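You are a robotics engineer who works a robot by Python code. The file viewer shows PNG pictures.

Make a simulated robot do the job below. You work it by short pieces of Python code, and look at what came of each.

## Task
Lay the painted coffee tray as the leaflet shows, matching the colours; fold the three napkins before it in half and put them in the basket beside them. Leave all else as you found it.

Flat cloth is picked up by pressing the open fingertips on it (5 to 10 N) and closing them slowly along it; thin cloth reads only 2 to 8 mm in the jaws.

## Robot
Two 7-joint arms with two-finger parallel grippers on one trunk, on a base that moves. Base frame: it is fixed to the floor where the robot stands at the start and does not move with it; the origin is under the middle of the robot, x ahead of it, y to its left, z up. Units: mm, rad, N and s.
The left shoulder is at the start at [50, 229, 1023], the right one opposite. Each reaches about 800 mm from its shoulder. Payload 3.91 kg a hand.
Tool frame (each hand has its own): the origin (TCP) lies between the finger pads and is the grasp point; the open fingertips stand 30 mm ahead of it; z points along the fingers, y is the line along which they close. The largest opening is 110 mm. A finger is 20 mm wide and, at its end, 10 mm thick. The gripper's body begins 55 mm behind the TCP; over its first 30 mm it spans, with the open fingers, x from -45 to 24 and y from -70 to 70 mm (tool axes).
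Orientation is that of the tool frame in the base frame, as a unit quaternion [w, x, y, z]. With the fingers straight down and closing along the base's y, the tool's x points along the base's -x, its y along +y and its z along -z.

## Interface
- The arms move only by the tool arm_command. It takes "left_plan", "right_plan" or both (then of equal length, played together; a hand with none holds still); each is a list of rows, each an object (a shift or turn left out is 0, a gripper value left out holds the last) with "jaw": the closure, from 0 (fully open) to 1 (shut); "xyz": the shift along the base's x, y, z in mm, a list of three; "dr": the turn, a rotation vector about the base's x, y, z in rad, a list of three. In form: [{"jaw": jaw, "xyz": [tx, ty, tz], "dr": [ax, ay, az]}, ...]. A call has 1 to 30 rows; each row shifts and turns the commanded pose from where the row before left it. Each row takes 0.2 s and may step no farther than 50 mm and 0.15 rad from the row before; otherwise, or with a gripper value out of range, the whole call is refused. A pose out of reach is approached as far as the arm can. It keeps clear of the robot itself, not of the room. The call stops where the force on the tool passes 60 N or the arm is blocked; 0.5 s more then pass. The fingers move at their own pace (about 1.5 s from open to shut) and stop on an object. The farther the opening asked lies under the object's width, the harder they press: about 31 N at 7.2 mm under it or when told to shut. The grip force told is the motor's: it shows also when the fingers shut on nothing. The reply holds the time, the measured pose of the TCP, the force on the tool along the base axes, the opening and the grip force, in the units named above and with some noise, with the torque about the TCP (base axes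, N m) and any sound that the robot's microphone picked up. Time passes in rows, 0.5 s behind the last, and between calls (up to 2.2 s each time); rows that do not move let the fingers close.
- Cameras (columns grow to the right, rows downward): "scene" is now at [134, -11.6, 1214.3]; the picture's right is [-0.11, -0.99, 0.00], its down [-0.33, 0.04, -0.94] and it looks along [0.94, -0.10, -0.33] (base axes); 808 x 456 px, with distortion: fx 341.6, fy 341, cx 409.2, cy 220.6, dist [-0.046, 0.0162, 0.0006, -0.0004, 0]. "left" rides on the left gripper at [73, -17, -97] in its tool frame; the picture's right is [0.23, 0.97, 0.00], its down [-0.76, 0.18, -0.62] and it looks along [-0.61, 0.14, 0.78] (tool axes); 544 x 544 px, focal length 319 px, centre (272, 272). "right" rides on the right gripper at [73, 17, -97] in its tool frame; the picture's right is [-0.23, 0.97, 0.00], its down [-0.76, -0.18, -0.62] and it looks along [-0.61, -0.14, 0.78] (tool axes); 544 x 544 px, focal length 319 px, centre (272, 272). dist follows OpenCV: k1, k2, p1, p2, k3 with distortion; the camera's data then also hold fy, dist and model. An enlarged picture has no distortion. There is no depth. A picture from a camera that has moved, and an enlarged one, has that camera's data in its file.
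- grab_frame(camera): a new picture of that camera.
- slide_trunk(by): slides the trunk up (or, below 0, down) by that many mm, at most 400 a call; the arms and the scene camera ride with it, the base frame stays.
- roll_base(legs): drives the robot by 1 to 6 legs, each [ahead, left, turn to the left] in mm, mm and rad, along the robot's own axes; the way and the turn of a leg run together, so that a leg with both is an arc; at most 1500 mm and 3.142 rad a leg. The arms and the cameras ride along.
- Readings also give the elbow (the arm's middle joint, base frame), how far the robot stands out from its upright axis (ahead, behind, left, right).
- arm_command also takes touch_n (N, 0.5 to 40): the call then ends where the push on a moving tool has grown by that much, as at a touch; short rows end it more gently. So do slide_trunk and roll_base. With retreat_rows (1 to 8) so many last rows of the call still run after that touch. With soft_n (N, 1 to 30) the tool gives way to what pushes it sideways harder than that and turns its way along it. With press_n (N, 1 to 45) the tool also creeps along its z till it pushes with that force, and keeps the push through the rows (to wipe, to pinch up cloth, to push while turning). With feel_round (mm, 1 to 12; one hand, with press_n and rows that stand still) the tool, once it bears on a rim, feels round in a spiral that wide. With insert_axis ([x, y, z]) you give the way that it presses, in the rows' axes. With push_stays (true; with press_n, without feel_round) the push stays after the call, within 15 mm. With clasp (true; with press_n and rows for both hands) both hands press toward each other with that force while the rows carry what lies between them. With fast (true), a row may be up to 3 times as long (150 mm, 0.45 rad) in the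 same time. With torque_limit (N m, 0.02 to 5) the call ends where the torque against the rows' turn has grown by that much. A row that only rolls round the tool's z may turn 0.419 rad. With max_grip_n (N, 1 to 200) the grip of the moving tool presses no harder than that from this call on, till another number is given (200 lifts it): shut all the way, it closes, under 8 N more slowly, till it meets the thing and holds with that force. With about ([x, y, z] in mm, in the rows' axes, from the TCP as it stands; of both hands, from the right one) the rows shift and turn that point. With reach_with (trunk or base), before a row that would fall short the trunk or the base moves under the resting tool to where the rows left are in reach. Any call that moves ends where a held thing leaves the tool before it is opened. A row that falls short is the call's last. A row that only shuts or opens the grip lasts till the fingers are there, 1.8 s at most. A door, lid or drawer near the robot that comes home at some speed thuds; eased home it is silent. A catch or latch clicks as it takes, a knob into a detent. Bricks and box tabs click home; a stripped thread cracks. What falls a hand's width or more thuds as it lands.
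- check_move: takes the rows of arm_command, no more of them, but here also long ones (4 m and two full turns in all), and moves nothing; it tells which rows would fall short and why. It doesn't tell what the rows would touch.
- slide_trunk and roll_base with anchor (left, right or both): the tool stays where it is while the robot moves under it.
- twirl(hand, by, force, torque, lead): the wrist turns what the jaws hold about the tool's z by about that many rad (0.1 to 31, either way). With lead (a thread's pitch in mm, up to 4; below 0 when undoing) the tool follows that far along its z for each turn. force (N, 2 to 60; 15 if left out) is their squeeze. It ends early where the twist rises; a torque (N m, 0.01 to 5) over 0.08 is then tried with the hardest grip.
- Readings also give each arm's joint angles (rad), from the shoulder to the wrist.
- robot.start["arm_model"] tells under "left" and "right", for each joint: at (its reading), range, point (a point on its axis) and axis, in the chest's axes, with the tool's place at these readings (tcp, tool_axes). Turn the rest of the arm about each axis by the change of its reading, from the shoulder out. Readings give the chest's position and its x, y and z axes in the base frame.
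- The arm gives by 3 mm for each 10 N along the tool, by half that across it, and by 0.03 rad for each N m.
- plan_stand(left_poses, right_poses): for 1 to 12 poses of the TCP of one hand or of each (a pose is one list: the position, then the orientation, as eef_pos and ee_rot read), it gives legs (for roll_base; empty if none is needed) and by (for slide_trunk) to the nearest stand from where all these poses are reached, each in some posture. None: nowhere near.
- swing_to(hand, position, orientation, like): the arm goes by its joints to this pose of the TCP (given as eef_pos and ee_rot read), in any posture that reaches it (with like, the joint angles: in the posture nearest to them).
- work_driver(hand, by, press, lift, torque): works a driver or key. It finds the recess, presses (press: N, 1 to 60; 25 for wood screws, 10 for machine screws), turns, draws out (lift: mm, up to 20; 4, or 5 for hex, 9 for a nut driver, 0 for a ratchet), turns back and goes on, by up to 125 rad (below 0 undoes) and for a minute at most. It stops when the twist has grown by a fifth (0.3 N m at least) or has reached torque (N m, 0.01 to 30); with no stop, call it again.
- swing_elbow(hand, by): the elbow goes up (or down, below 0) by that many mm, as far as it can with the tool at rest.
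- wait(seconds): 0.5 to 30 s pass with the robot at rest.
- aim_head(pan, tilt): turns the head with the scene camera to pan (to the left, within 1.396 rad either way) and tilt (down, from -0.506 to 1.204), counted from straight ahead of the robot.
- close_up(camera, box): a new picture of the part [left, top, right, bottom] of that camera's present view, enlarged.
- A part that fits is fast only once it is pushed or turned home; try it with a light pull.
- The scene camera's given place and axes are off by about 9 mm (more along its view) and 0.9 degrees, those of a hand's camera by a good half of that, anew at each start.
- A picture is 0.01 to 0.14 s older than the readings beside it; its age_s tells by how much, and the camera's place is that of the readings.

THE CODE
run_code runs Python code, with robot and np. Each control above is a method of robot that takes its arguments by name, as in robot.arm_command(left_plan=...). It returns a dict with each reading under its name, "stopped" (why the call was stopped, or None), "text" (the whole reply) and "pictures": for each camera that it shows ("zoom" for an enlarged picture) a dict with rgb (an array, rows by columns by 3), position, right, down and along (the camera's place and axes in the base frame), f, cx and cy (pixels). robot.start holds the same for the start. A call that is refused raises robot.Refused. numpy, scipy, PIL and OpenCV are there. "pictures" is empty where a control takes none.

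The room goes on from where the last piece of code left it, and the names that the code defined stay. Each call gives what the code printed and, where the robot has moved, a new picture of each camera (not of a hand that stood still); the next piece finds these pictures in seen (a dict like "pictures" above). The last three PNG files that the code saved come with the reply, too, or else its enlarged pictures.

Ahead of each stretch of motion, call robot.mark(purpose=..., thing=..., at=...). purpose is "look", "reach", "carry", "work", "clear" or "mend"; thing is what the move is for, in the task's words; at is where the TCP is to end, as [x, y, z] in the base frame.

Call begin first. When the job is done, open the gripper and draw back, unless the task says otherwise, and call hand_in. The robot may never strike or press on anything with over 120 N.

Request:
begin()

```text
The code runs in /workdir/runs/start0.
time: 0.0
left_eef_pos: [403.1, 109.5, 948.6]
left_ee_rot: [-0.004, -0.002, 1.0, 0.002]
left_force: [0.0, 0.0, 0.0]
left_moment: [0.0, 0.0, 0.0]
left_grip_width: 110.0
left_grip_force: 0.0
left_joint angles: [1.85, 0.607, -1.529, 1.883, -1.283, 1.695, -1.84]
left_elbow: [305.2, 390.1, 1097.0]
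right_eef_pos: [358.6, -211.6, 988.5]
right_ee_rot: [0.003, -0.001, 1.0, 0.0]
right_force: [0.0, 0.0, 0.0]
right_moment: [0.0, 0.0, 0.0]
right_grip_width: 110.0
right_grip_force: 0.0
right_joint angles: [2.18, 0.955, -1.738, 2.073, -1.11, 1.693, -2.026]
right_elbow: [211.9, -471.0, 1132.1]
trunk travel left (down, up): [-243.0, 260.0]
robot x, y, heading: [2.9, -1.2, 0.003]
stands out: [450.0, 300.0, 450.0, 530.0]
chest position: [-0.0, 0.0, 1023.5]
chest axes: [[1.0, 0.0, 0.0], [0.0, 1.0, 0.0], [0.0, 0.0, 1.0]]
head pan, tilt: [-0.11, 0.335]
at 0 s; pictures: scene, right, left
```

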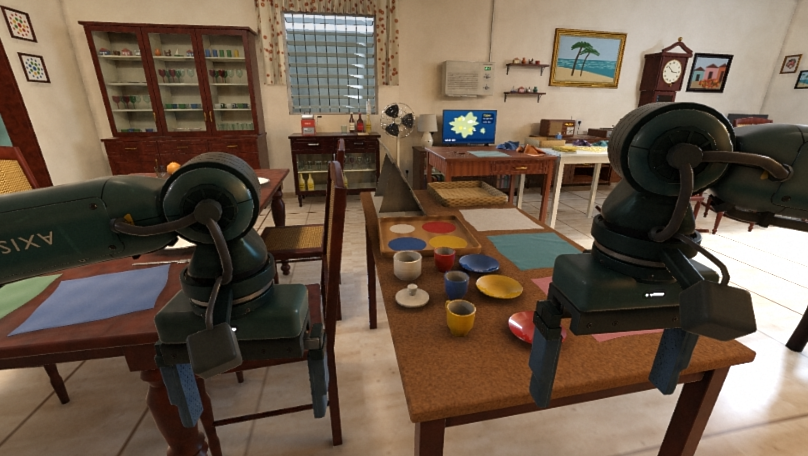

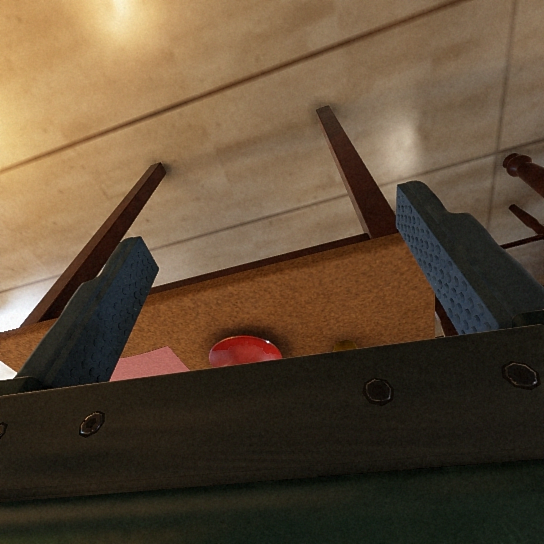

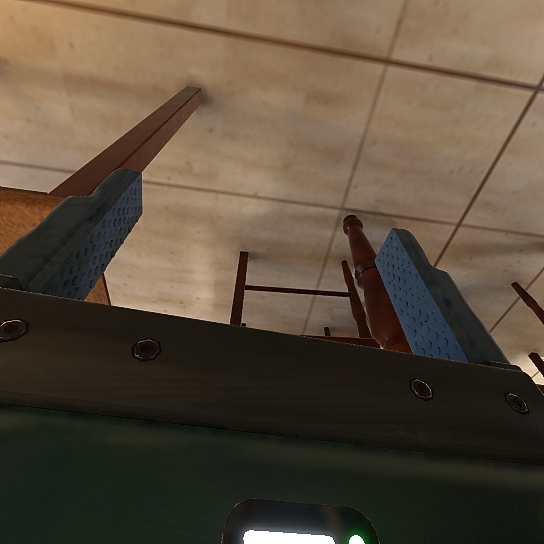

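```python
from PIL import Image
import cv2, json
print(robot.start.keys())
for k,v in robot.start['pictures'].items():
    print(k,{a:b for a,b in v.items() if a!='rgb'})
r=robot.close_up(camera='scene',box=[350,150,620,350])
print(r['text'])
Image.fromarray(r['pictures']['zoom']['rgb']).save('z1.png')
r=robot.close_up(camera='scene',box=[365,150,515,260])
Image.fromarray(r['pictures']['zoom']['rgb']).save('z2.png')
print(json.dumps(robot.start['arm_model']))
```

```text
dict_keys(['stopped', 'text', 'time', 'left_eef_pos', 'left_ee_rot', 'left_force', 'left_moment', 'left_grip_width', 'left_grip_force', 'left_joint angles', 'left_elbow', 'right_eef_pos', 'right_ee_rot', 'right_force', 'right_moment', 'right_grip_width', 'right_grip_force', 'right_joint angles', 'right_elbow', 'trunk travel left (down, up)', 'robot x, y, heading', 'stands out', 'chest position', 'chest axes', 'head pan, tilt', 'pictures', 'arm_model'])
scene {'position': array([ 134. ,  -11.6, 1214.3]), 'right': array([-0.11  , -0.9939,  0.    ]), 'down': array([-0.3277,  0.0363, -0.9441]), 'along': array([ 0.9384, -0.1039, -0.3297]), 'f': 341.6, 'cx': 409.2, 'cy': 220.6, 'fy': 341.0, 'dist': array([-0.046 ,  0.0162,  0.0006, -0.0004,  0.    ]), 'model': 'radial', 'age_s': 0.046}
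right {'position': array([ 284.8, -194.7, 1084.6]), 'right': array([2.252e-01, 9.743e-01, 5.000e-04]), 'down': array([ 0.7587, -0.1757,  0.6273]), 'along': array([ 0.6113, -0.1409, -0.7788]), 'f': 319.2, 'cx': 272.0, 'cy': 272.0, 'age_s': 0.036}
left {'position': array([ 330.3,   92.2, 1045.5]), 'right': array([-0.232 ,  0.9726,  0.0037]), 'down': array([0.7649, 0.1801, 0.6186]), 'along': array([ 0.601 ,  0.1464, -0.7857]), 'f': 319.2, 'cx': 272.0, 'cy': 272.0, 'age_s': 0.037}
2.23 times; it has an f, cx and cy of its own
{"left": {"at": [1.85005, 0.60772, -1.52856, 1.88251, -1.28352, 1.69524, -1.83905], "range": [[-1.15192, 2.96706], [-0.40143, 2.56563], [-2.56563, 2.56563], [0.03491, 2.51327], [-2.86234, 2.86234], [-2.00713, 2.00713], [-3.00197, 3.00197]], "point": [[50.0, 164.6, 0.0], [50.0, 229.0, 0.0], [123.4, 282.1, 21.0], [305.4, 389.6, 74.1], [349.5, 303.7, 91.0], [404.3, 108.7, 115.3], [403.9, 108.9, 60.3]], "axis": [[0.0, -1.0, 0.0], [-0.2756, 0.0, 0.9613], [-0.7892, -0.571, -0.2263], [0.2986, -0.0347, -0.9538], [-0.2688, 0.9558, -0.1189], [0.9628, 0.27, -0.0055], [0.0067, -0.0036, 1.0]], "slides": [false, false, false, false, false, false, false], "tcp": [403.0, 109.4, -74.7], "tool_axes": [[-1.0, -0.0052, 0.0067], [-0.0052, 1.0, 0.0036], [-0.0067, 0.0036, -1.0]]}, "right": {"at": [2.17992, 0.95504, -1.73817, 2.07415, -1.10933, 1.69262, -2.02545], "range": [[-1.15192, 2.96706], [-0.40143, 2.56563], [-2.56563, 2.56563], [0.03491, 2.51327], [-2.86234, 2.86234], [-2.00713, 2.00713], [-3.00197, 3.00197]], "point": [[50.0, -164.6, 0.0], [50.0, -229.0, 0.0], [94.1, -304.9, 30.7], [211.9, -470.7, 108.9], [269.1, -393.8, 129.8], [357.5, -211.7, 155.1], [357.8, -211.6, 100.1]], "axis": [[0.0, -1.0, 0.0], [0.5722, 0.0, -0.8201], [0.4737, -0.8163, 0.3305], [-0.4527, 0.0962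, 0.8865], [0.4332, 0.8927, 0.1243], [-0.8994, 0.4371, -0.0045], [0.0052, 0.0006, -1.0]], "slides": [false, false, false, false, false, false, false], "tcp": [358.5, -211.6, -34.9], "tool_axes": [[-1.0, -0.0023, -0.0052], [-0.0023, 1.0, 0.0006], [0.0052, 0.0006, -1.0]]}}
at 0 s; pictures: z1.png, z2.png
```

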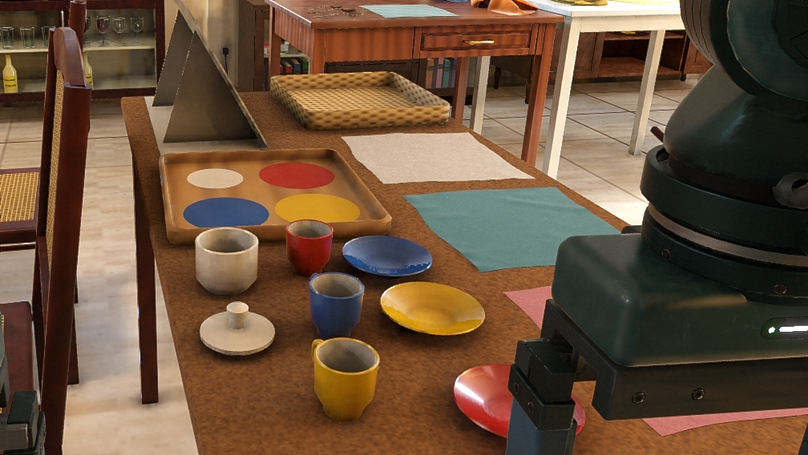

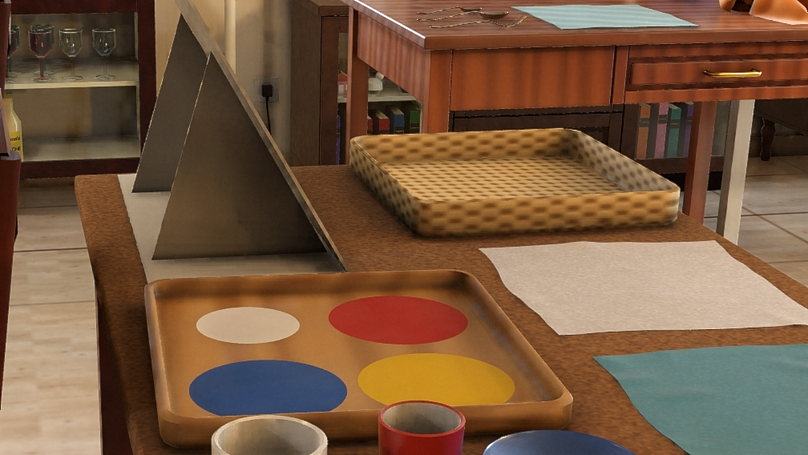

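```python
def ray(p,u,v):
    f=p['f']; fy=p.get('fy',f)
    if 'dist' in p and p['dist'] is not None and np.any(p['dist']):
        K=np.array([[f,0,p['cx']],[0,fy,p['cy']],[0,0,1.]])
        x,y=cv2.undistortPoints(np.array([[[u,v]]],float),K,np.array(p['dist'],float))[0,0]
    else:
        x=(u-p['cx'])/f; y=(v-p['cy'])/fy
    d=np.array(p['along'])+x*np.array(p['right'])+y*np.array(p['down'])
    return np.array(p['position'],float),d/np.linalg.norm(d)
def onz(p,u,v,z):
    o,d=ray(p,u,v); return o+d*(z-o[2])/d[2]
def proj(p,X):
    X=np.atleast_2d(np.array(X,float))-np.array(p['position'])
    c=np.stack([X@np.array(p['right']),X@np.array(p['down']),X@np.array(p['along'])],1)
    f=p['f']; fy=p.get('fy',f)
    K=np.array([[f,0,p['cx']],[0,fy,p['cy']],[0,0,1.]])
    dist=np.array(p['dist'],float) if p.get('dist') is not None else np.zeros(5)
    return cv2.projectPoints(c,np.zeros(3),np.zeros(3),K,dist)[0][:,0]
def tri(obs):
    A=np.zeros((3,3));b=np.zeros(3);rs=[]
    for p,u,v in obs:
        o,d=ray(p,u,v);M=np.eye(3)-np.outer(d,d);A+=M;b+=M@o;rs.append((o,M))
    X=np.linalg.solve(A,b)
    return X,[float(np.linalg.norm(M@(X-o))) for o,M in rs]
np.set_printoptions(precision=1,suppress=True)
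S0=robot.start['pictures']
s=S0['scene'];rr=S0['right'];ll=S0['left']
Image.fromarray(s['rgb']).resize((1616,912),Image.LANCZOS).save('s.png')
print('legs floor',onz(rr,160,165,0),onz(rr,322,107,0),onz(ll,195,88,0), onz(s,373,328,0))
print(tri([(s,412,420),(ll,93,199)]))
for z in (700,730,760):
    print(z,[onz(s,u,v,z) for u,v in [(411,421),(756,353),(361,193),(484,188)]])
    print('   edge r',onz(rr,155,289,z),onz(rr,395,236,z),onz(rr,0,333,z),'l',onz(ll,0,188,z),onz(ll,105,290,z))
```

```text
legs floor [ 589.5 -659.4    0. ] [535.  -93.9   0. ] [527.9 -83.4   0. ] [1769.9   14.2    0. ]
(array([518.5, -56. , 743.9]), [7.4432242269781685, 7.443224226978272])
700 [array([562.2, -62.2, 700. ]), array([ 636.5, -834.7,  700. ]), array([2125.7,   56.6,  700. ]), array([2167.7, -712. ,  700. ])]
   edge r [ 578.4 -456.4  700. ] [562.2 -79.5 700. ] [ 614.  -780.7  700. ] l [ 547.2 -172.8  700. ] [681.7 -69.5 700. ]
730 [array([537.2, -59.2, 730. ]), array([ 607.2, -786.7,  730. ]), array([2009.6,   52.6,  730. ]), array([2049.1, -671.1,  730. ])]
   edge r [ 555.5 -436.   730. ] [540.5 -88.5 730. ] [ 588.3 -735.   730. ] l [ 528.4 -149.7  730. ] [651.1 -55.5 730. ]
760 [array([512.2, -56.3, 760. ]), array([ 577.9, -738.7,  760. ]), array([1893.4,   48.6,  760. ]), array([1930.4, -630.3,  760. ])]
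   edge r [ 532.6 -415.6  760. ] [518.9 -97.5 760. ] [ 562.7 -689.3  760. ] l [ 509.5 -126.7  760. ] [620.6 -41.4 760. ]
at 0 s; pictures: s.png
```

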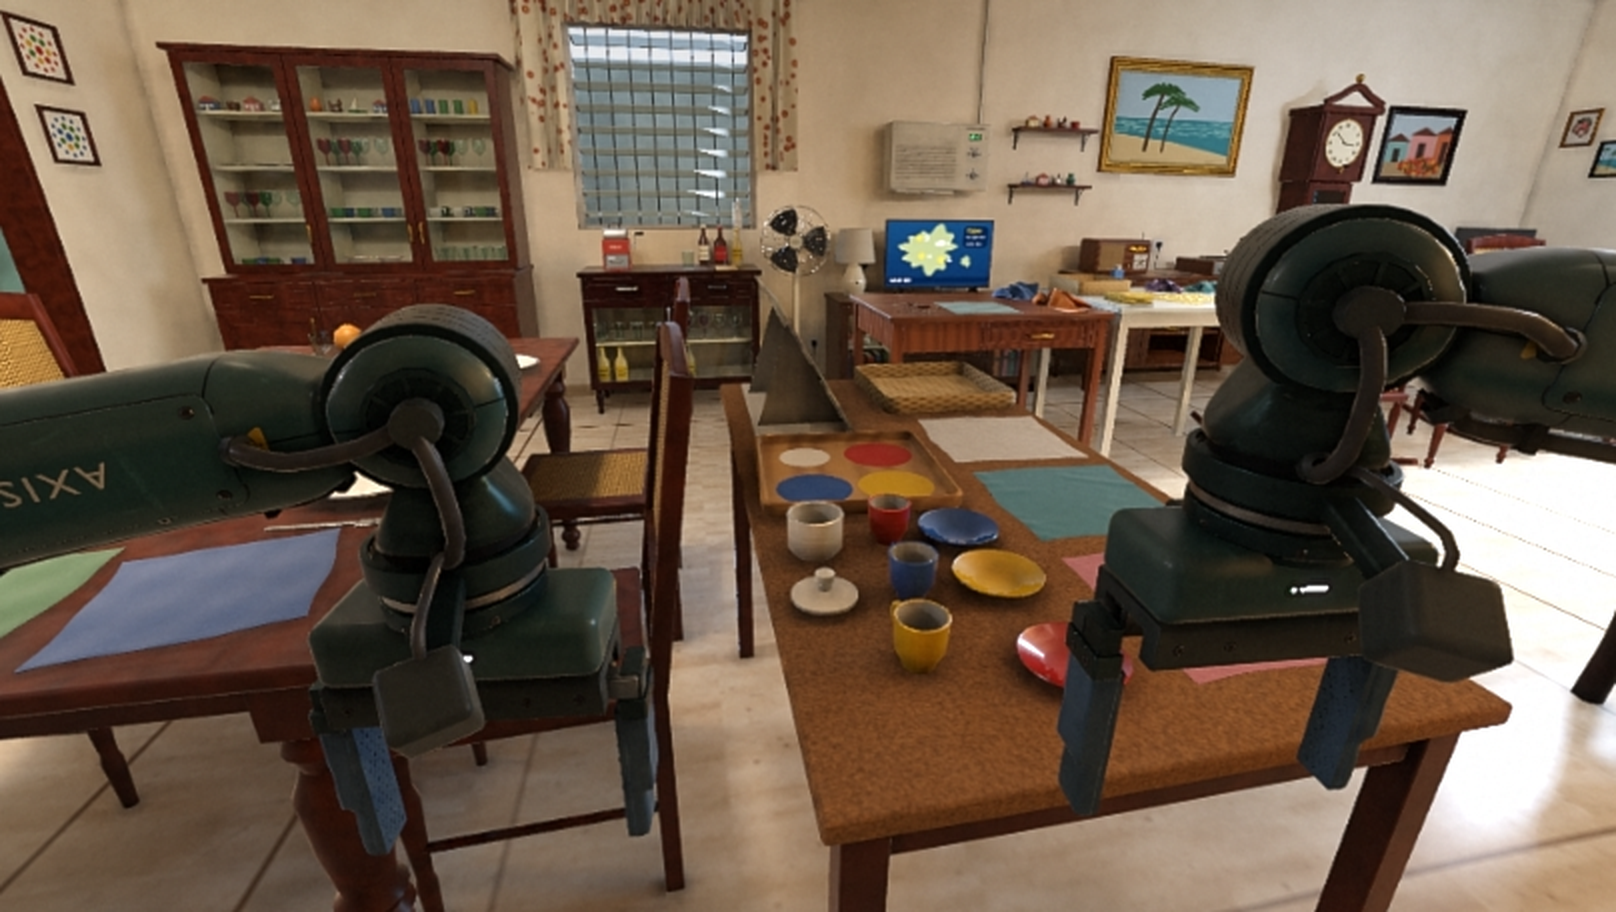

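```python
robot.mark(purpose='look',thing='free floor round the table',at=[358.6,-211.6,988.5])
r=robot.aim_head(pan=-1.15,tilt=0.55)
print(r['text'])
```

```text
time: 1.7
left_eef_pos: [403.1, 109.5, 948.6]
left_ee_rot: [-0.004, -0.002, 1.0, 0.002]
left_force: [0.1, 0.1, 0.0]
left_moment: [-0.01, 0.01, 0.0]
left_grip_width: 110.0
left_grip_force: 0.1
left_joint angles: [1.85, 0.607, -1.529, 1.883, -1.283, 1.695, -1.84]
left_elbow: [305.2, 390.1, 1097.0]
right_eef_pos: [358.6, -211.6, 988.5]
right_ee_rot: [0.003, -0.001, 1.0, 0.0]
right_force: [0.0, 0.0, -0.1]
right_moment: [0.0, 0.0, 0.0]
right_grip_width: 110.0
right_grip_force: 0.1
right_joint angles: [2.18, 0.955, -1.738, 2.073, -1.11, 1.693, -2.026]
right_elbow: [211.9, -471.0, 1132.1]
trunk travel left (down, up): [-243.0, 260.0]
robot x, y, heading: [2.9, -1.2, 0.003]
stands out: [450.0, 300.0, 450.0, 530.0]
chest position: [-0.0, 0.0, 1023.5]
chest axes: [[1.0, 0.0, 0.0], [0.0, 1.0, 0.0], [0.0, 0.0, 1.0]]
head pan, tilt: [-1.15, 0.548]
at 2 s; pictures: scene
```

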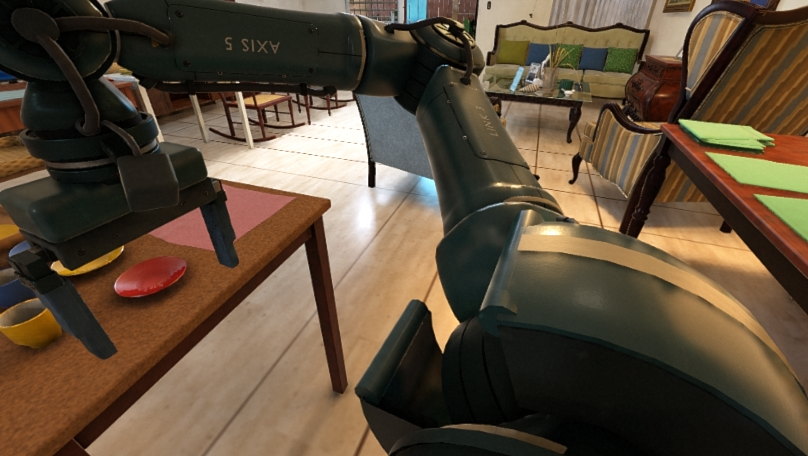

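```python
s1=seen['scene']
print({a:b for a,b in s1.items() if a!='rgb'})
Image.fromarray(s1['rgb']).resize((1616,912),Image.LANCZOS).save('s.png')
print('table corner',tri([(s,756,353),(s1,331,201)]), onz(s1,331,201,750), onz(s1,340,392,0))
print('blue chair leg',onz(s1,372,187,0), onz(s,795,350,0))
print('striped chair',onz(s1,573,183,0),onz(s1,725,232,0))
for z in (750,):
    print('other table',onz(s1,661,125,z),onz(s1,807,238,z))
print('other table leg', onz(s1,622,235,0))
print('coffee table', onz(s1,570,143,0))
print('rocking',onz(s1,210,130,0),onz(s1,300,125,0),onz(s1,252,148,0),onz(s1,207,141,0))
```

```text
{'position': array([  70.5,  -92. , 1192.3]), 'right': array([-0.9, -0.4,  0. ]), 'down': array([-0.2,  0.5, -0.9]), 'along': array([ 0.3, -0.8, -0.5]), 'f': 341.6, 'cx': 409.2, 'cy': 220.6, 'fy': 341.0, 'dist': array([-0.,  0.,  0., -0.,  0.]), 'model': 'radial', 'age_s': 0.032}
table corner (array([ 542.8, -681.6,  798.5]), [2.497286142502799, 2.497286142502823]) [ 604.5 -759.3  750. ] [ 603.7 -657.6    0. ]
blue chair leg [ 1349.2 -2221.9    -0. ] [ 1317.6 -2184.1    -0. ]
striped chair [ -126.3 -2973.1     0. ] [-1073.8 -2586.9     0. ]
other table [ -378.  -2053.8   750. ] [ -525.9 -1066.4   750. ]
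other table leg [ -439.9 -2265.8     0. ]
coffee table [  -67.2 -4068.9     0. ]
rocking [ 3954.2 -2820.6     0. ] [ 3060.4 -3418.      0. ] [ 2961.9 -2533.      0. ] [ 3616.4 -2508.7     0. ]
at 2 s; pictures: s.png
```

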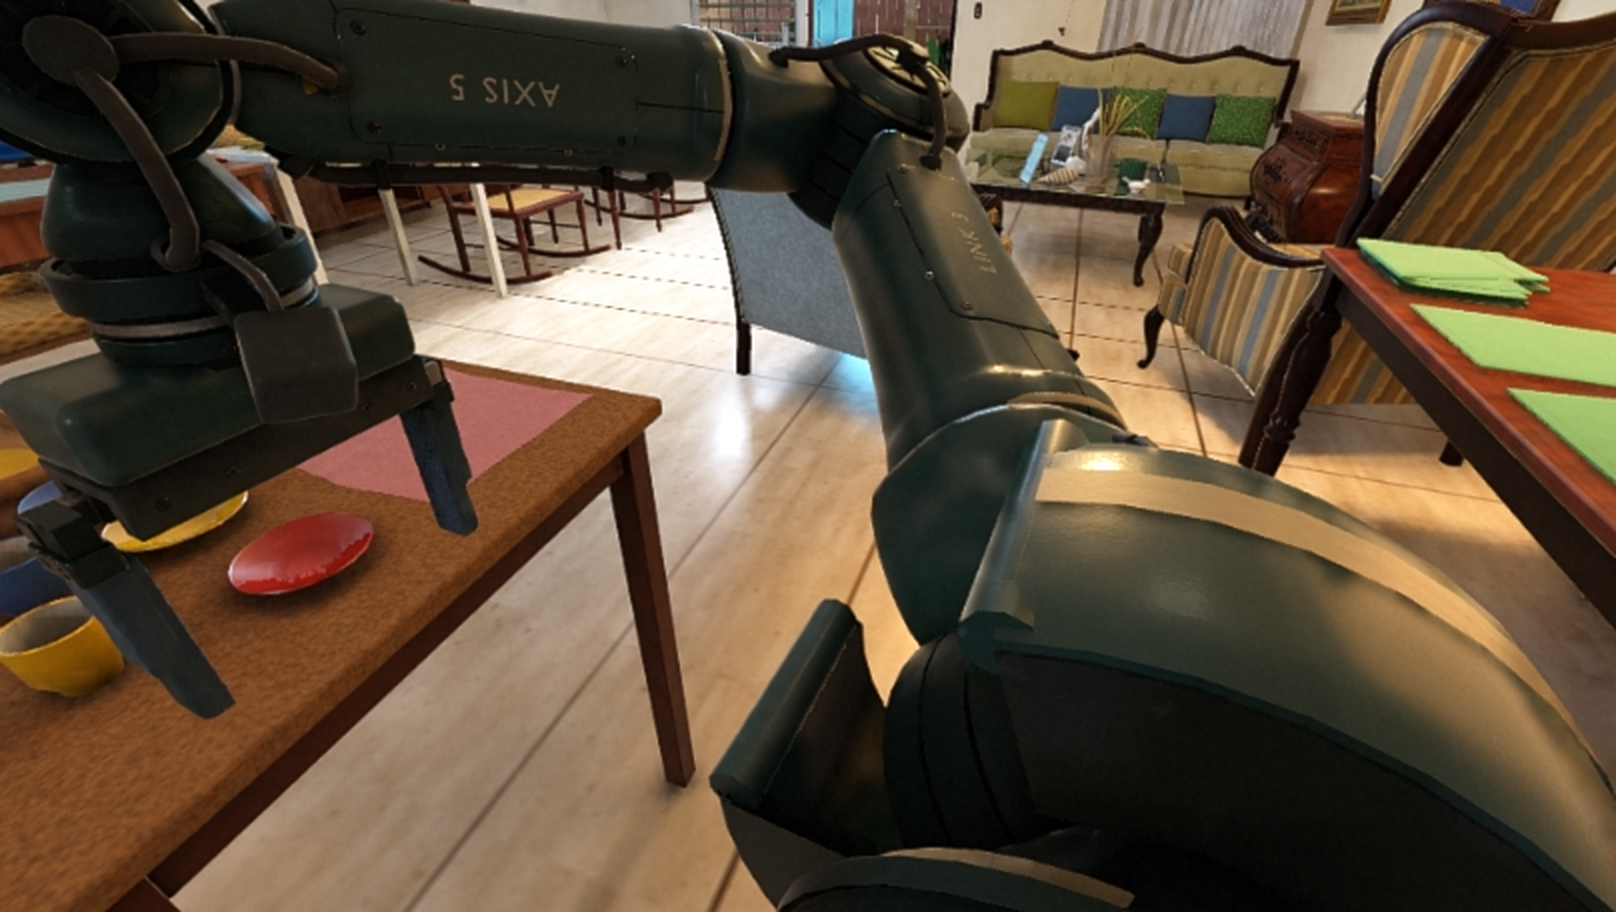

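```python
th=0.095
C0=np.array([595,-755.])
U=np.array([np.cos(th),np.sin(th)]);V=np.array([-np.sin(th),np.cos(th)])
def tb(X): 
    d=np.array(X[:2])-C0; return np.array([d@U,d@V])
for n,(u,v,z) in dict(ycup=(460,330,750),bcup=(456,295,750),rcup=(444,268,750),bowl=(407,275,750),lid=(412,300,750),rs=(535,330,760),ys=(499,287,765),bs=(479,264,765),
   t_blue=(407,244,755),t_yel=(448,242,755),t_red=(438,228,755),t_wh=(402,229,755),n2a=(487,236,750),n2b=(553,232,750),n2c=(520,270,750),n3a=(459,210,750),n3b=(514,208,750),n3c=(477,231,750),n3d=(544,228,750),
   b1=(448,207,750),b2=(508,204,750),l1=(424,215,750),l2=(380,215,750)).items():
    X=onz(s,u,v,z);print(n,X,tb(X))
```

```text
ycup [ 731.7 -187.9  750. ] [189.8 551.5]
bcup [ 871.4 -212.9  750. ] [326.5 513.4]
rcup [1021.7 -213.2  750. ] [476.2 498.8]
bowl [ 991.  -100.2  750. ] [456.3 614.3]
lid [860.9 -99.1 750. ] [326.9 627.7]
rs [ 699.6 -341.9  760. ] [143.3 401.4]
ys [ 872.3 -325.5  765. ] [316.8 401.2]
bs [1006.4 -313.9  765. ] [451.4 400. ]
t_blue [1201.2 -122.2  755. ] [663.5 572.4]
t_yel [1203. -265.  755.] [651.7 430.1]
t_red [1343.3 -256.8  755. ] [792.2 425. ]
t_wh [1347.6 -118.4  755. ] [809.6 562.4]
n2a [1254.1 -422.1  750. ] [687.7 268.9]
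n2b [1265.4 -685.5  750. ] [674.    5.6]
n2c [ 983.5 -431.9  750. ] [417.4 284.8]
n3a [1575.8 -398.3  750. ] [1010.2  262.1]
n3b [1578.7 -660.3  750. ] [988.3   0.9]
n3c [1308.  -400.7  750. ] [743.4 285.1]
n3d [1310.6 -672.1  750. ] [720.2  14.7]
b1 [1627.  -358.8  750. ] [1064.9  296.6]
b2 [1644.8 -657.5  750. ] [1054.3   -2.5]
l1 [1521.6 -229.7  750. ] [972.3 435.1]
l2 [1542.6  -40.4  750. ] [1011.1  621.5]
at 2 s; pictures: none, as the robot has not moved
```

```python
robot.mark(purpose='look',thing='room between the base and the table',at=[358.6,-211.6,988.5])
r=robot.aim_head(pan=0.0,tilt=1.2)
s2=r['pictures']['scene'] if r['pictures'] else None
print({a:b for a,b in s2.items() if a!='rgb'} if s2 else None)
```

```text
None
at 3 s; pictures: scene
```

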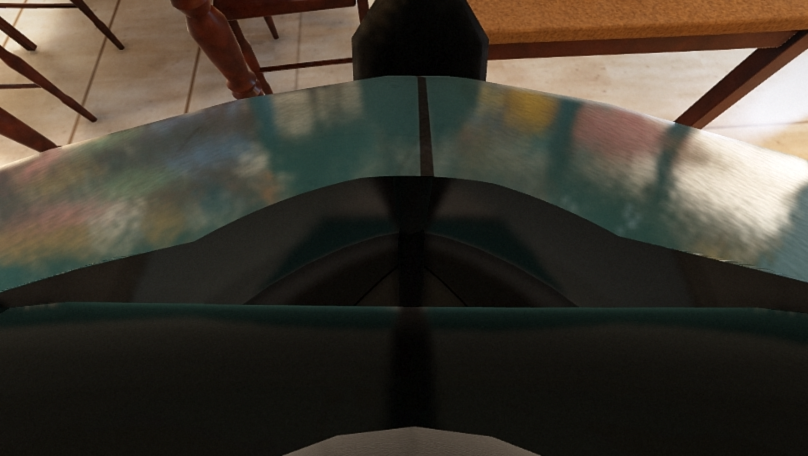

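```python
def se2_leg(p,q):
    c,s_=np.cos(p[2]),np.sin(p[2])
    d=np.array(q[:2])-np.array(p[:2]); l=np.array([c*d[0]+s_*d[1],-s_*d[0]+c*d[1]]); a=q[2]-p[2]
    if abs(a)<1e-6: return [float(l[0]),float(l[1]),0.0]
    M=np.array([[np.sin(a),-(1-np.cos(a))],[1-np.cos(a),np.sin(a)]])/a
    v=np.linalg.solve(M,l); return [float(v[0]),float(v[1]),float(a)]
P0=[2.9,-1.2,0.003];P1=[150,-1080,0.5];p=C0+560*U-380*V;P3=[p[0],p[1],np.pi/2+th]
legs=[se2_leg(P0,P1),se2_leg(P1,P3)];print(legs,P3)
robot.mark(purpose='reach',thing='the long side of the table with the coffee tray',at=[float(p[0]+180),float(p[1]+380),988.])
robot.aim_head(pan=0.0,tilt=0.5)
r=robot.roll_base(legs=legs);print(r['text'])
```

```text
[[-127.30086363670004, -1092.6792964667945, 0.497], [515.3735139639638, -971.5122532829338, 1.1657963267948965]] [np.float64(1188.520624024069), np.float64(-1080.166524811641), 1.6657963267948965]
time: 23.1
left_eef_pos: [1016.0, -672.2, 948.7]
left_ee_rot: [0.004, 0.747, -0.665, 0.002]
left_force: [0.1, -0.1, 0.3]
left_moment: [0.02, 0.03, 0.0]
left_grip_width: 110.0
left_grip_force: 0.1
left_joint angles: [1.85, 0.607, -1.529, 1.883, -1.283, 1.695, -1.84]
left_elbow: [748.1, -799.9, 1097.1]
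right_eef_pos: [1340.0, -681.1, 988.6]
right_ee_rot: [-0.002, 0.746, -0.666, -0.002]
right_force: [0.0, 0.0, 0.1]
right_moment: [0.01, 0.0, 0.0]
right_grip_width: 110.0
right_grip_force: 0.1
right_joint angles: [2.18, 0.955, -1.738, 2.073, -1.11, 1.693, -2.026]
right_elbow: [1613.9, -797.9, 1132.1]
trunk travel left (down, up): [-243.0, 260.0]
robot x, y, heading: [1167.5, -1059.7, 1.68]
stands out: [450.0, 300.0, 450.0, 530.0]
chest position: [1169.3, -1061.0, 1023.3]
chest axes: [[-0.1102, 0.9939, 0.0], [-0.9939, -0.1102, -0.0002], [-0.0002, 0.0, 1.0]]
head pan, tilt: [-0.002, 0.501]
cut short: leg 2
at 23 s; pictures: scene, right, left
```

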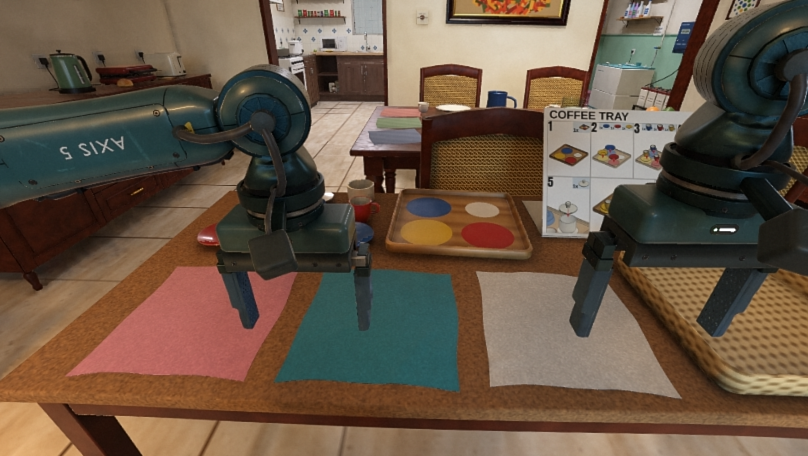

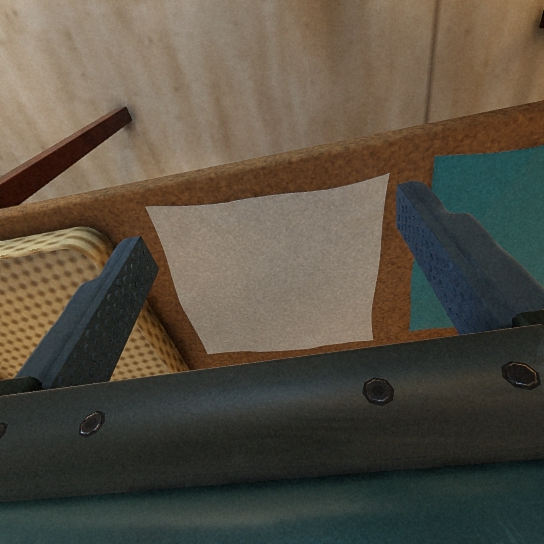

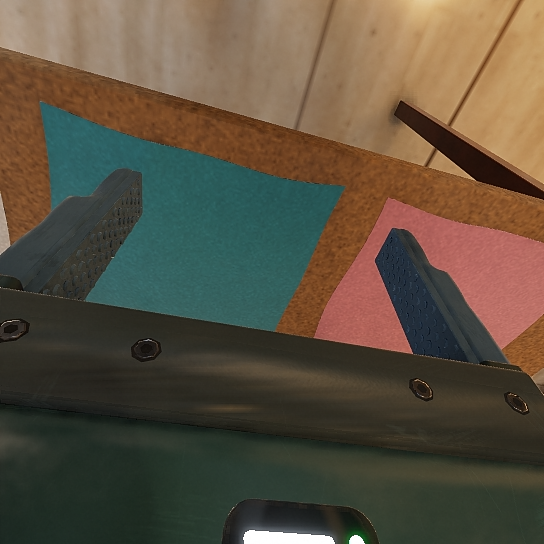

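```python
print(r['stopped'])
A=dict(seen); s3=A['scene']; r3=A['right']; l3=A['left']
z=robot.close_up(camera='scene',box=[535,100,700,245])
Image.fromarray(z['pictures']['zoom']['rgb']).save('z1.png')
Image.fromarray(s3['rgb']).resize((1616,912),Image.LANCZOS).save('s.png')
print('white corners',tri([(s3,490,386),(r3,389,174)]),tri([(s3,681,398),(r3,146,207)]),tri([(s3,476,271),(r3,372,340)]))
print('teal',tri([(s3,458,390),(r3,435,156),(l3,40,101)]),tri([(s3,275,380),(l3,346,186)]))
print('pink',tri([(s3,243,380),(l3,389,198)]))
print('white corner old',tri([(s,544,228),(s3,490,386)]), tri([(s,477,231),(s3,476,271)]))
```

```text
None
white corners (array([1231.5, -623.6,  779.5]), [1.5568521835185898, 1.5568521835186968]) (array([1483.2, -616.6,  778.1]), [2.4327779913548064, 2.432777991354414]) (array([1227.9, -369.4,  781.4]), [0.22384763854772188, 0.22384763854759288])
teal (array([1188.5, -636.2,  778. ]), [1.1751418639594011, 1.7286589992947214, 2.8712635959414254]) (array([ 949. , -664.2,  801.9]), [0.14441187640941047, 0.14441187640939868])
pink (array([ 904.8, -664.8,  794.8]), [2.0582535486241555, 2.058253548624115])
white corner old (array([1231.4, -627.3,  781.5]), [0.38112904078757853, 0.381129040787683]) (array([1226.9, -373.1,  783.1]), [1.1576748053251529, 1.1576748053252202])
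at 23 s; pictures: z1.png, s.png
```

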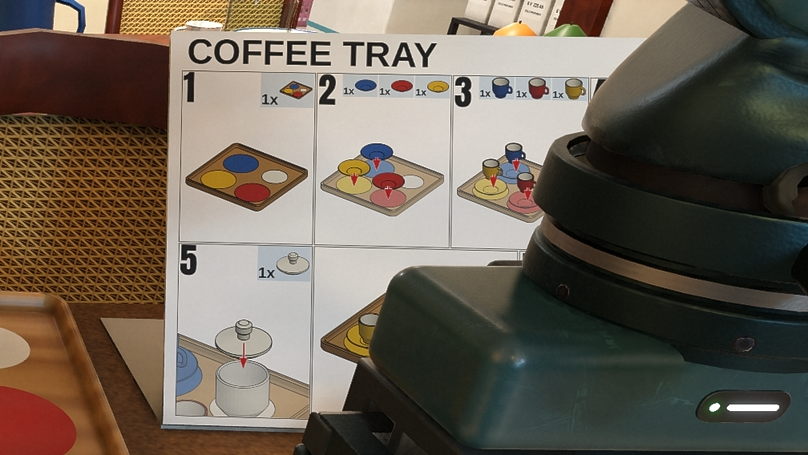

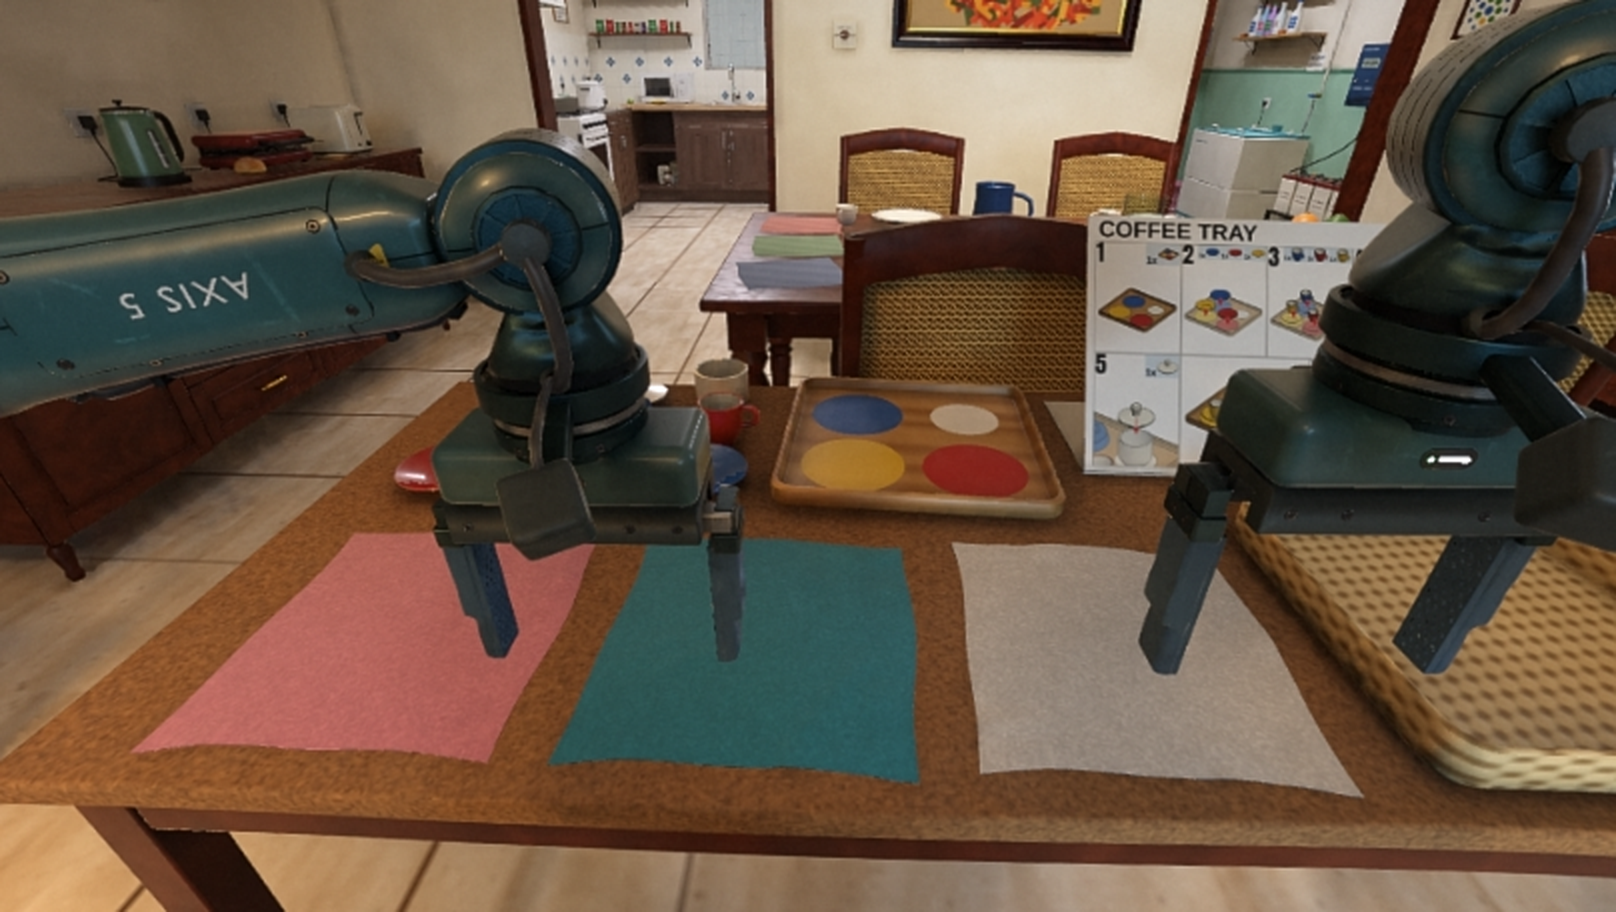

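```python
Z=780
E=[onz(s3,u,v,Z) for u,v in [(0,392),(400,416),(800,432)]]
print('front edge',E)
print('left edge',onz(s3,10,374,Z),onz(s3,230,191,Z), 'back',onz(s3,380,194,Z))
print('from start',[onz(s,u,v,Z) for u,v in [(411,417),(756,352),(361,193),(484,188)]])
print('r',onz(r3,0,213,Z),onz(r3,540,105,Z),'l',onz(l3,0,52,Z),onz(l3,540,203,Z))
print('legs',onz(r3,127,107,0),onz(l3,400,100,0))
```

```text
front edge [array([ 576.4, -710.5,  780. ]), array([1116. , -680.3,  780. ]), array([1600.9, -650.7,  780. ])]
left edge [ 557.7 -685.3  780. ] [504.6 -43.  780. ] back [967.6 -17.2 780. ]
from start [array([502.3, -55.1, 780. ]), array([ 560.7, -709.6,  780. ]), array([1815.9,   46. ,  780. ]), array([1851.4, -603. ,  780. ])]
r [1637.4 -627.1  780. ] [1108.2 -669.6  780. ] l [1209.4 -663.5  780. ] [ 766.9 -702.   780. ]
legs [1798.4 -590.3    0. ] [ 621.6 -699.4    0. ]
at 23 s; pictures: none, as the robot has not moved
```

```python
from scipy.spatial.transform import Rotation as Rot
th=0.08
C0=np.array([560,-712.])
U=np.array([np.cos(th),np.sin(th)]);V=np.array([-np.sin(th),np.cos(th)])
RT=Rot.from_rotvec([0,0,th]).as_matrix()
def T(X): X=np.array(X,float); return (X-np.array([*C0,0]))@RT
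def B(X): X=np.array(X,float); return X@RT.T+np.array([*C0,0])
def q2R(q): return Rot.from_quat([q[1],q[2],q[3],q[0]]).as_matrix()
def R2q(R): q=Rot.from_matrix(R).as_quat(); return [float(q[3]),float(q[0]),float(q[1]),float(q[2])]
for n,(u,v,z) in dict(ycup=(460,328,780),bcup=(456,293,780),rcup=(444,267,780),bowl=(407,274,780),lid=(412,298,785),rs=(535,327,797),ys=(499,286,797),bs=(479,264,797),
   t_blue=(407,244,785),t_yel=(448,242,785),t_red=(438,228,785),t_wh=(402,229,785)).items():
    X=onz(s,u,v,z);print(n,X,T(X))
for n,(u,v,z) in dict(t_blue=(428.5,207,785),t_yel=(426.5,232,785),t_red=(487.5,235,785),t_wh=(482,210,785),l1=(542,237,780),
   p1=(67,376,780),p2=(243,381,780),p3=(297,272,780),p4=(177,267,780),te1=(275,382,780),te2=(458,391,780),te3=(451,274,780),te4=(324,271,780),w1=(490,386,780),w2=(681,398,780),w4=(476,271,780)).items():
    X=onz(s3,u,v,z);print(n,X,T(X))
print('robot',T([1167.5,-1059.7,0]))
def ori(yaw=0,tilt=0,roll=0):
    # table frame: heading yaw (0 = +v, left positive); fingers lean ahead by tilt; roll about tool z
    R0=np.array([[0,-1,0],[-1,0,0],[0,0,-1.]]).T
    R=Rot.from_rotvec([0,0,yaw]).as_matrix()@Rot.from_rotvec([tilt,0,0]).as_matrix()@R0@Rot.from_rotvec([0,0,roll]).as_matrix()
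    return RT@R
print(R2q(ori()), r['left_ee_rot'])
for tl in (0,0.4,0.8):
  for P in ([440,580,820],[750,530,820]):
    pose=[*map(float,B(P)),*R2q(ori(0,tl))]
    a=robot.plan_stand(left_poses=[pose]) if P[0]<600 else robot.plan_stand(right_poses=[pose])
    print(tl,P,a['text'] if a else a)
```

```text
ycup [ 699.4 -178.1  780. ] [181.6 521.  780. ]
bcup [ 832.5 -202.1  780. ] [312.4 486.5 780. ]
rcup [ 970.3 -201.4  780. ] [449.8 476.1 780. ]
bowl [941.1 -95.1 780. ] [429.2 584.5 780. ]
lid [814.5 -93.5 785. ] [303.1 596.2 785. ]
rs [ 662.5 -319.2  797. ] [133.6 383.3 797. ]
ys [ 824.3 -304.8  797. ] [296.  384.8 797. ]
bs [ 944.3 -292.4  797. ] [416.6 387.5 797. ]
t_blue [1131.5 -115.   785. ] [617.4 549.4 785. ]
t_yel [1133.1 -248.4  785. ] [608.4 416.3 785. ]
t_red [1264.3 -240.8  785. ] [739.7 413.4 785. ]
t_wh [1268.4 -111.4  785. ] [754.1 542.1 785. ]
t_blue [1116.4  -98.5  785. ] [603.7 567.  785. ]
t_yel [1119.7 -232.5  785. ] [596.2 433.3 785. ]
t_red [1262.6 -230.7  785. ] [738.8 423.6 785. ]
t_wh [1259.8 -100.7  785. ] [746.4 553.4 785. ]
l1 [1391.5 -217.6  780. ] [868.4 426.4 780. ]
p1 [ 641.2 -679.6  780. ] [ 83.6  25.8 780. ]
p2 [ 894.  -656.5  780. ] [337.4  28.6 780. ]
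p3 [ 871.7 -410.   780. ] [334.9 276.1 780. ]
p4 [ 616.2 -423.1  780. ] [ 79.1 283.5 780. ]
te1 [ 938.8 -652.5  780. ] [382.4  29.  780. ]
te2 [1188.5 -637.7  780. ] [632.5  23.8 780. ]
te3 [1178.2 -382.3  780. ] [642.5 279.2 780. ]
te4 [ 924.7 -400.6  780. ] [388.4 281.2 780. ]
w1 [1231.9 -625.7  780. ] [676.7  32.3 780. ]
w2 [1483.4 -619.8  780. ] [927.8  18.1 780. ]
w4 [1228.1 -367.2  780. ] [693.6 290.3 780. ]
robot [ 577.8 -395.1    0. ]
[0.0, 0.7348179005608031, -0.678264441803795, 0.0] [0.004, 0.747, -0.665, 0.002]
0 [440, 580, 820] legs: [[225.0, 225.0, 0.0], [0.0, 0.0, -1.571]]
by: -200.0
0 [750, 530, 820] legs: [[150.0, -75.0, 0.0], [0.0, 0.0, 1.047]]
by: 0.0
0.4 [440, 580, 820] legs: [[150.0, 0.0, 0.0], [0.0, 0.0, -1.047]]
by: 0.0
0.4 [750, 530, 820] legs: [[150.0, 0.0, 0.0], [0.0, 0.0, 1.047]]
by: 0.0
0.8 [440, 580, 820] legs: [[150.0, 0.0, 0.0], [0.0, 0.0, -1.047]]
by: 0.0
0.8 [750, 530, 820] legs: [[225.0, 0.0, 0.0], [0.0, 0.0, 0.262]]
by: 0.0
at 23 s; pictures: scene
```

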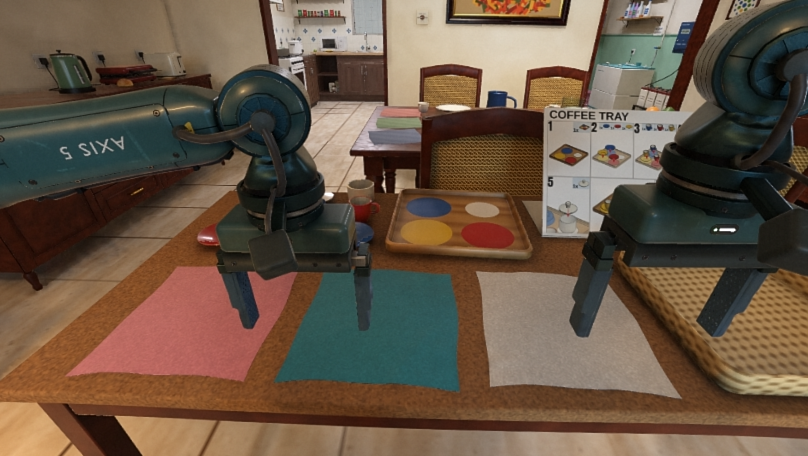

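```python
def stand_T(a):
    x,y,h=r['robot x, y, heading']
    for l in a['legs']:
        t=l[2]
        M=np.eye(2) if abs(t)<1e-6 else np.array([[np.sin(t),-(1-np.cos(t))],[1-np.cos(t),np.sin(t)]])/t
        d=M@np.array(l[:2]); x+=np.cos(h)*d[0]-np.sin(h)*d[1]; y+=np.sin(h)*d[0]+np.cos(h)*d[1]; h+=t
    return T([x,y,0])[:2], round(h-np.pi/2-th,2), a['by']
for v in (350,400,450,500,550,600,700):
    pl=[*map(float,B([450,v,820])),*R2q(ori(0,0))]; pr=[*map(float,B([750,v,820])),*R2q(ori(0,0))]
    a=robot.plan_stand(left_poses=[pl],right_poses=[pr])
    print(v, a['text'].replace('\n',' '), stand_T(a) if a.get('legs') is not None else None)
```

```text
350 legs: [[225.0, -75.0, 0.0]] by: 0.0 (array([ 646.2, -168. ]), 0.03, 0.0)
400 legs: [[225.0, -75.0, 0.0]] by: 0.0 (array([ 646.2, -168. ]), 0.03, 0.0)
450 legs: [[225.0, -75.0, 0.0]] by: 0.0 (array([ 646.2, -168. ]), 0.03, 0.0)
500 legs: None by: None None
550 legs: None by: None None
600 legs: None by: None None
700 legs: None by: None None
at 23 s; pictures: scene
```

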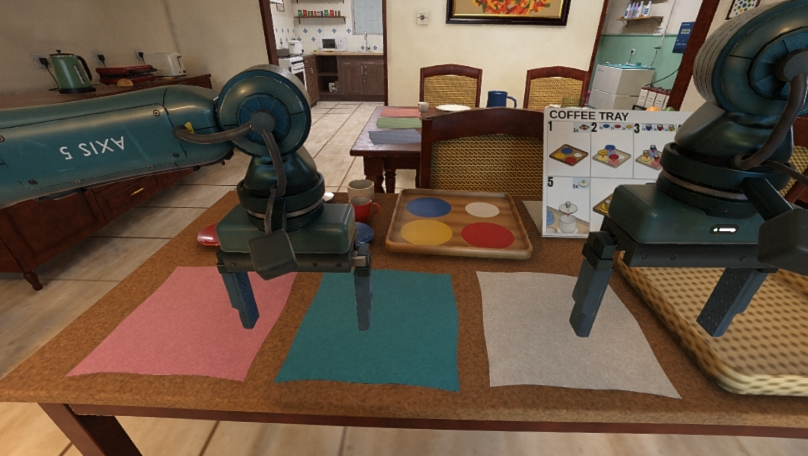

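```python
from scipy.optimize import least_squares
AM=robot.start['arm_model']
def fk(hand,q,allpts=False):
    m=AM[hand]; R=np.eye(3); t=np.zeros(3); pts=[]
    for i in range(7):
        p=np.array(m['point'][i]);a=np.array(m['axis'][i]);a=a/np.linalg.norm(a)
        pts.append(R@p+t)
        Ri=Rot.from_rotvec(a*(q[i]-m['at'][i])).as_matrix()
        t=t+R@(p-Ri@p); R=R@Ri
    P=R@np.array(m['tcp'])+t; Q=R@np.array(m['tool_axes']).T
    return (P,Q,pts) if allpts else (P,Q)
def chest_of(stand,z=1023.):
    # stand: (u,v,turn) in table frame
    return B([stand[0],stand[1],z]), Rot.from_rotvec([0,0,np.pi/2+th+stand[2]]).as_matrix()
def ik(hand,P,R,q0,chest,w=0.3):
    cp,cR=chest; Pc=cR.T@(np.array(P)-cp); Rc=cR.T@R
    rg=np.array(AM[hand]['range']); q0=np.clip(np.array(q0,float),rg[:,0]+.031,rg[:,1]-.031)
    def f(q):
        p,Q=fk(hand,q)
        return np.r_[p-Pc,300*Rot.from_matrix(Q@Rc.T).as_rotvec(),w*(q-q0)]
    o=least_squares(f,q0,bounds=(rg[:,0]+.03,rg[:,1]-.03))
    e=np.linalg.norm(o.fun[:6]); pts=fk(hand,o.x,True)[2]
    return o.x,e,T(cR@pts[3]+cp)
def ikpath(hand,poses,q0,chest,n=4):
    cp,cR=chest; p,Q=fk(hand,q0); p=cR@p+cp; Q=cR@Q; q=np.array(q0,float); out=[]
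    for P,R in poses:
        rv=Rot.from_matrix(R@Q.T).as_rotvec()
        for k in range(1,n+1):
            q,e,el=ik(hand,p+(np.array(P)-p)*k/n,Rot.from_rotvec(rv*k/n).as_matrix()@Q,q,chest)
        out.append((q.copy(),e,el)); p=np.array(P);Q=R
    return out
np.set_printoptions(precision=2,suppress=True,linewidth=160)
q0=r['left_joint angles']
ch=chest_of((640,-200,0))
for roll in (np.pi/2,-np.pi/2):
    print('roll',roll)
    poses=[(B([417,290,880]),ori(0,0.75,roll)),(B([417,330,797]),ori(0,0.75,roll)),(B([595,505,802]),ori(-0.3,0.75,roll)),(B([296,330,797]),ori(0,0.75,roll)),(B([600,370,802]),ori(-0.3,0.75,roll)),(B([150,330,797]),ori(0.3,0.75,roll)),(B([700,380,802]),ori(-0.8,0.75,roll))]
    for o in ikpath('left',poses,q0,ch): print(o)
```

```text
roll 1.5707963267948966
(array([ 2.35,  0.76, -2.54,  2.22, -2.27,  0.86, -2.97]), np.float64(9.445438920410282), array([ 206.42,   27.12, 1175.61]))
(array([ 2.07,  0.7 , -2.51,  2.01, -2.47,  0.78, -2.9 ]), np.float64(6.872884861616642e-05), array([ 220.8 ,   73.42, 1125.07]))
(array([ 1.86,  0.07, -2.54,  1.22, -2.26,  0.32, -2.97]), np.float64(47.66318321272826), array([ 400.4 ,  152.22, 1094.16]))
(array([ 2.  ,  1.02, -2.54,  1.96, -2.72,  0.67, -2.97]), np.float64(42.20159940410122), array([ 152.46,   12.62, 1079.79]))
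(array([ 2.  ,  0.2 , -2.41,  1.7 , -2.26,  0.6 , -2.97]), np.float64(0.00026922891792370633), array([ 361.16,  135.25, 1135.52]))
(array([ 1.97,  1.21, -2.54,  1.74, -2.73,  0.63, -2.97]), np.float64(59.6608857924138), array([ 125.2 ,  -32.37, 1054.58]))
(array([ 2.  , -0.03, -2.54,  1.47, -2.44,  0.1 , -2.97]), np.float64(14.25612201011298), array([ 431.97,  138.42, 1136.52]))
roll -1.5707963267948966
(array([ 1.55,  1.06, -1.56,  2.21, -2.29,  1.29, -0.31]), np.float64(0.0003734789340498274), array([ 151.13,   20.2 , 1019.82]))
(array([ 1.39,  0.96, -1.65,  2.01, -2.49,  1.11, -0.27]), np.float64(4.497960994972081e-05), array([167.92,  40.1 , 987.08]))
(array([ 1.42,  0.22, -1.58,  0.98, -2.11,  0.81, -0.9 ]), np.float64(0.00059622818090465), array([363.76, 153.61, 977.17]))
(array([ 1.35,  1.25, -1.6 ,  1.94, -2.34,  0.86, -0.59]), np.float64(0.00012265972676464774), array([122.63, -37.34, 997.29]))
(array([ 1.38,  0.48, -1.59,  1.7 , -2.42,  1.09, -0.44]), np.float64(0.00012291691334717885), array([286.21, 129.34, 969.08]))
(array([ 1.35,  1.39, -1.59,  1.72, -2.25,  0.8 , -0.62]), np.float64(0.00022324805168199937), array([ 109.91,  -75.48, 1005.64]))
(array([ 1.41,  0.28, -1.6 ,  1.42, -2.05,  0.78, -1.07]), np.float64(0.0005489866516293633), array([343.36, 148.99, 972.61]))
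at 23 s; pictures: none, as the robot has not moved
```

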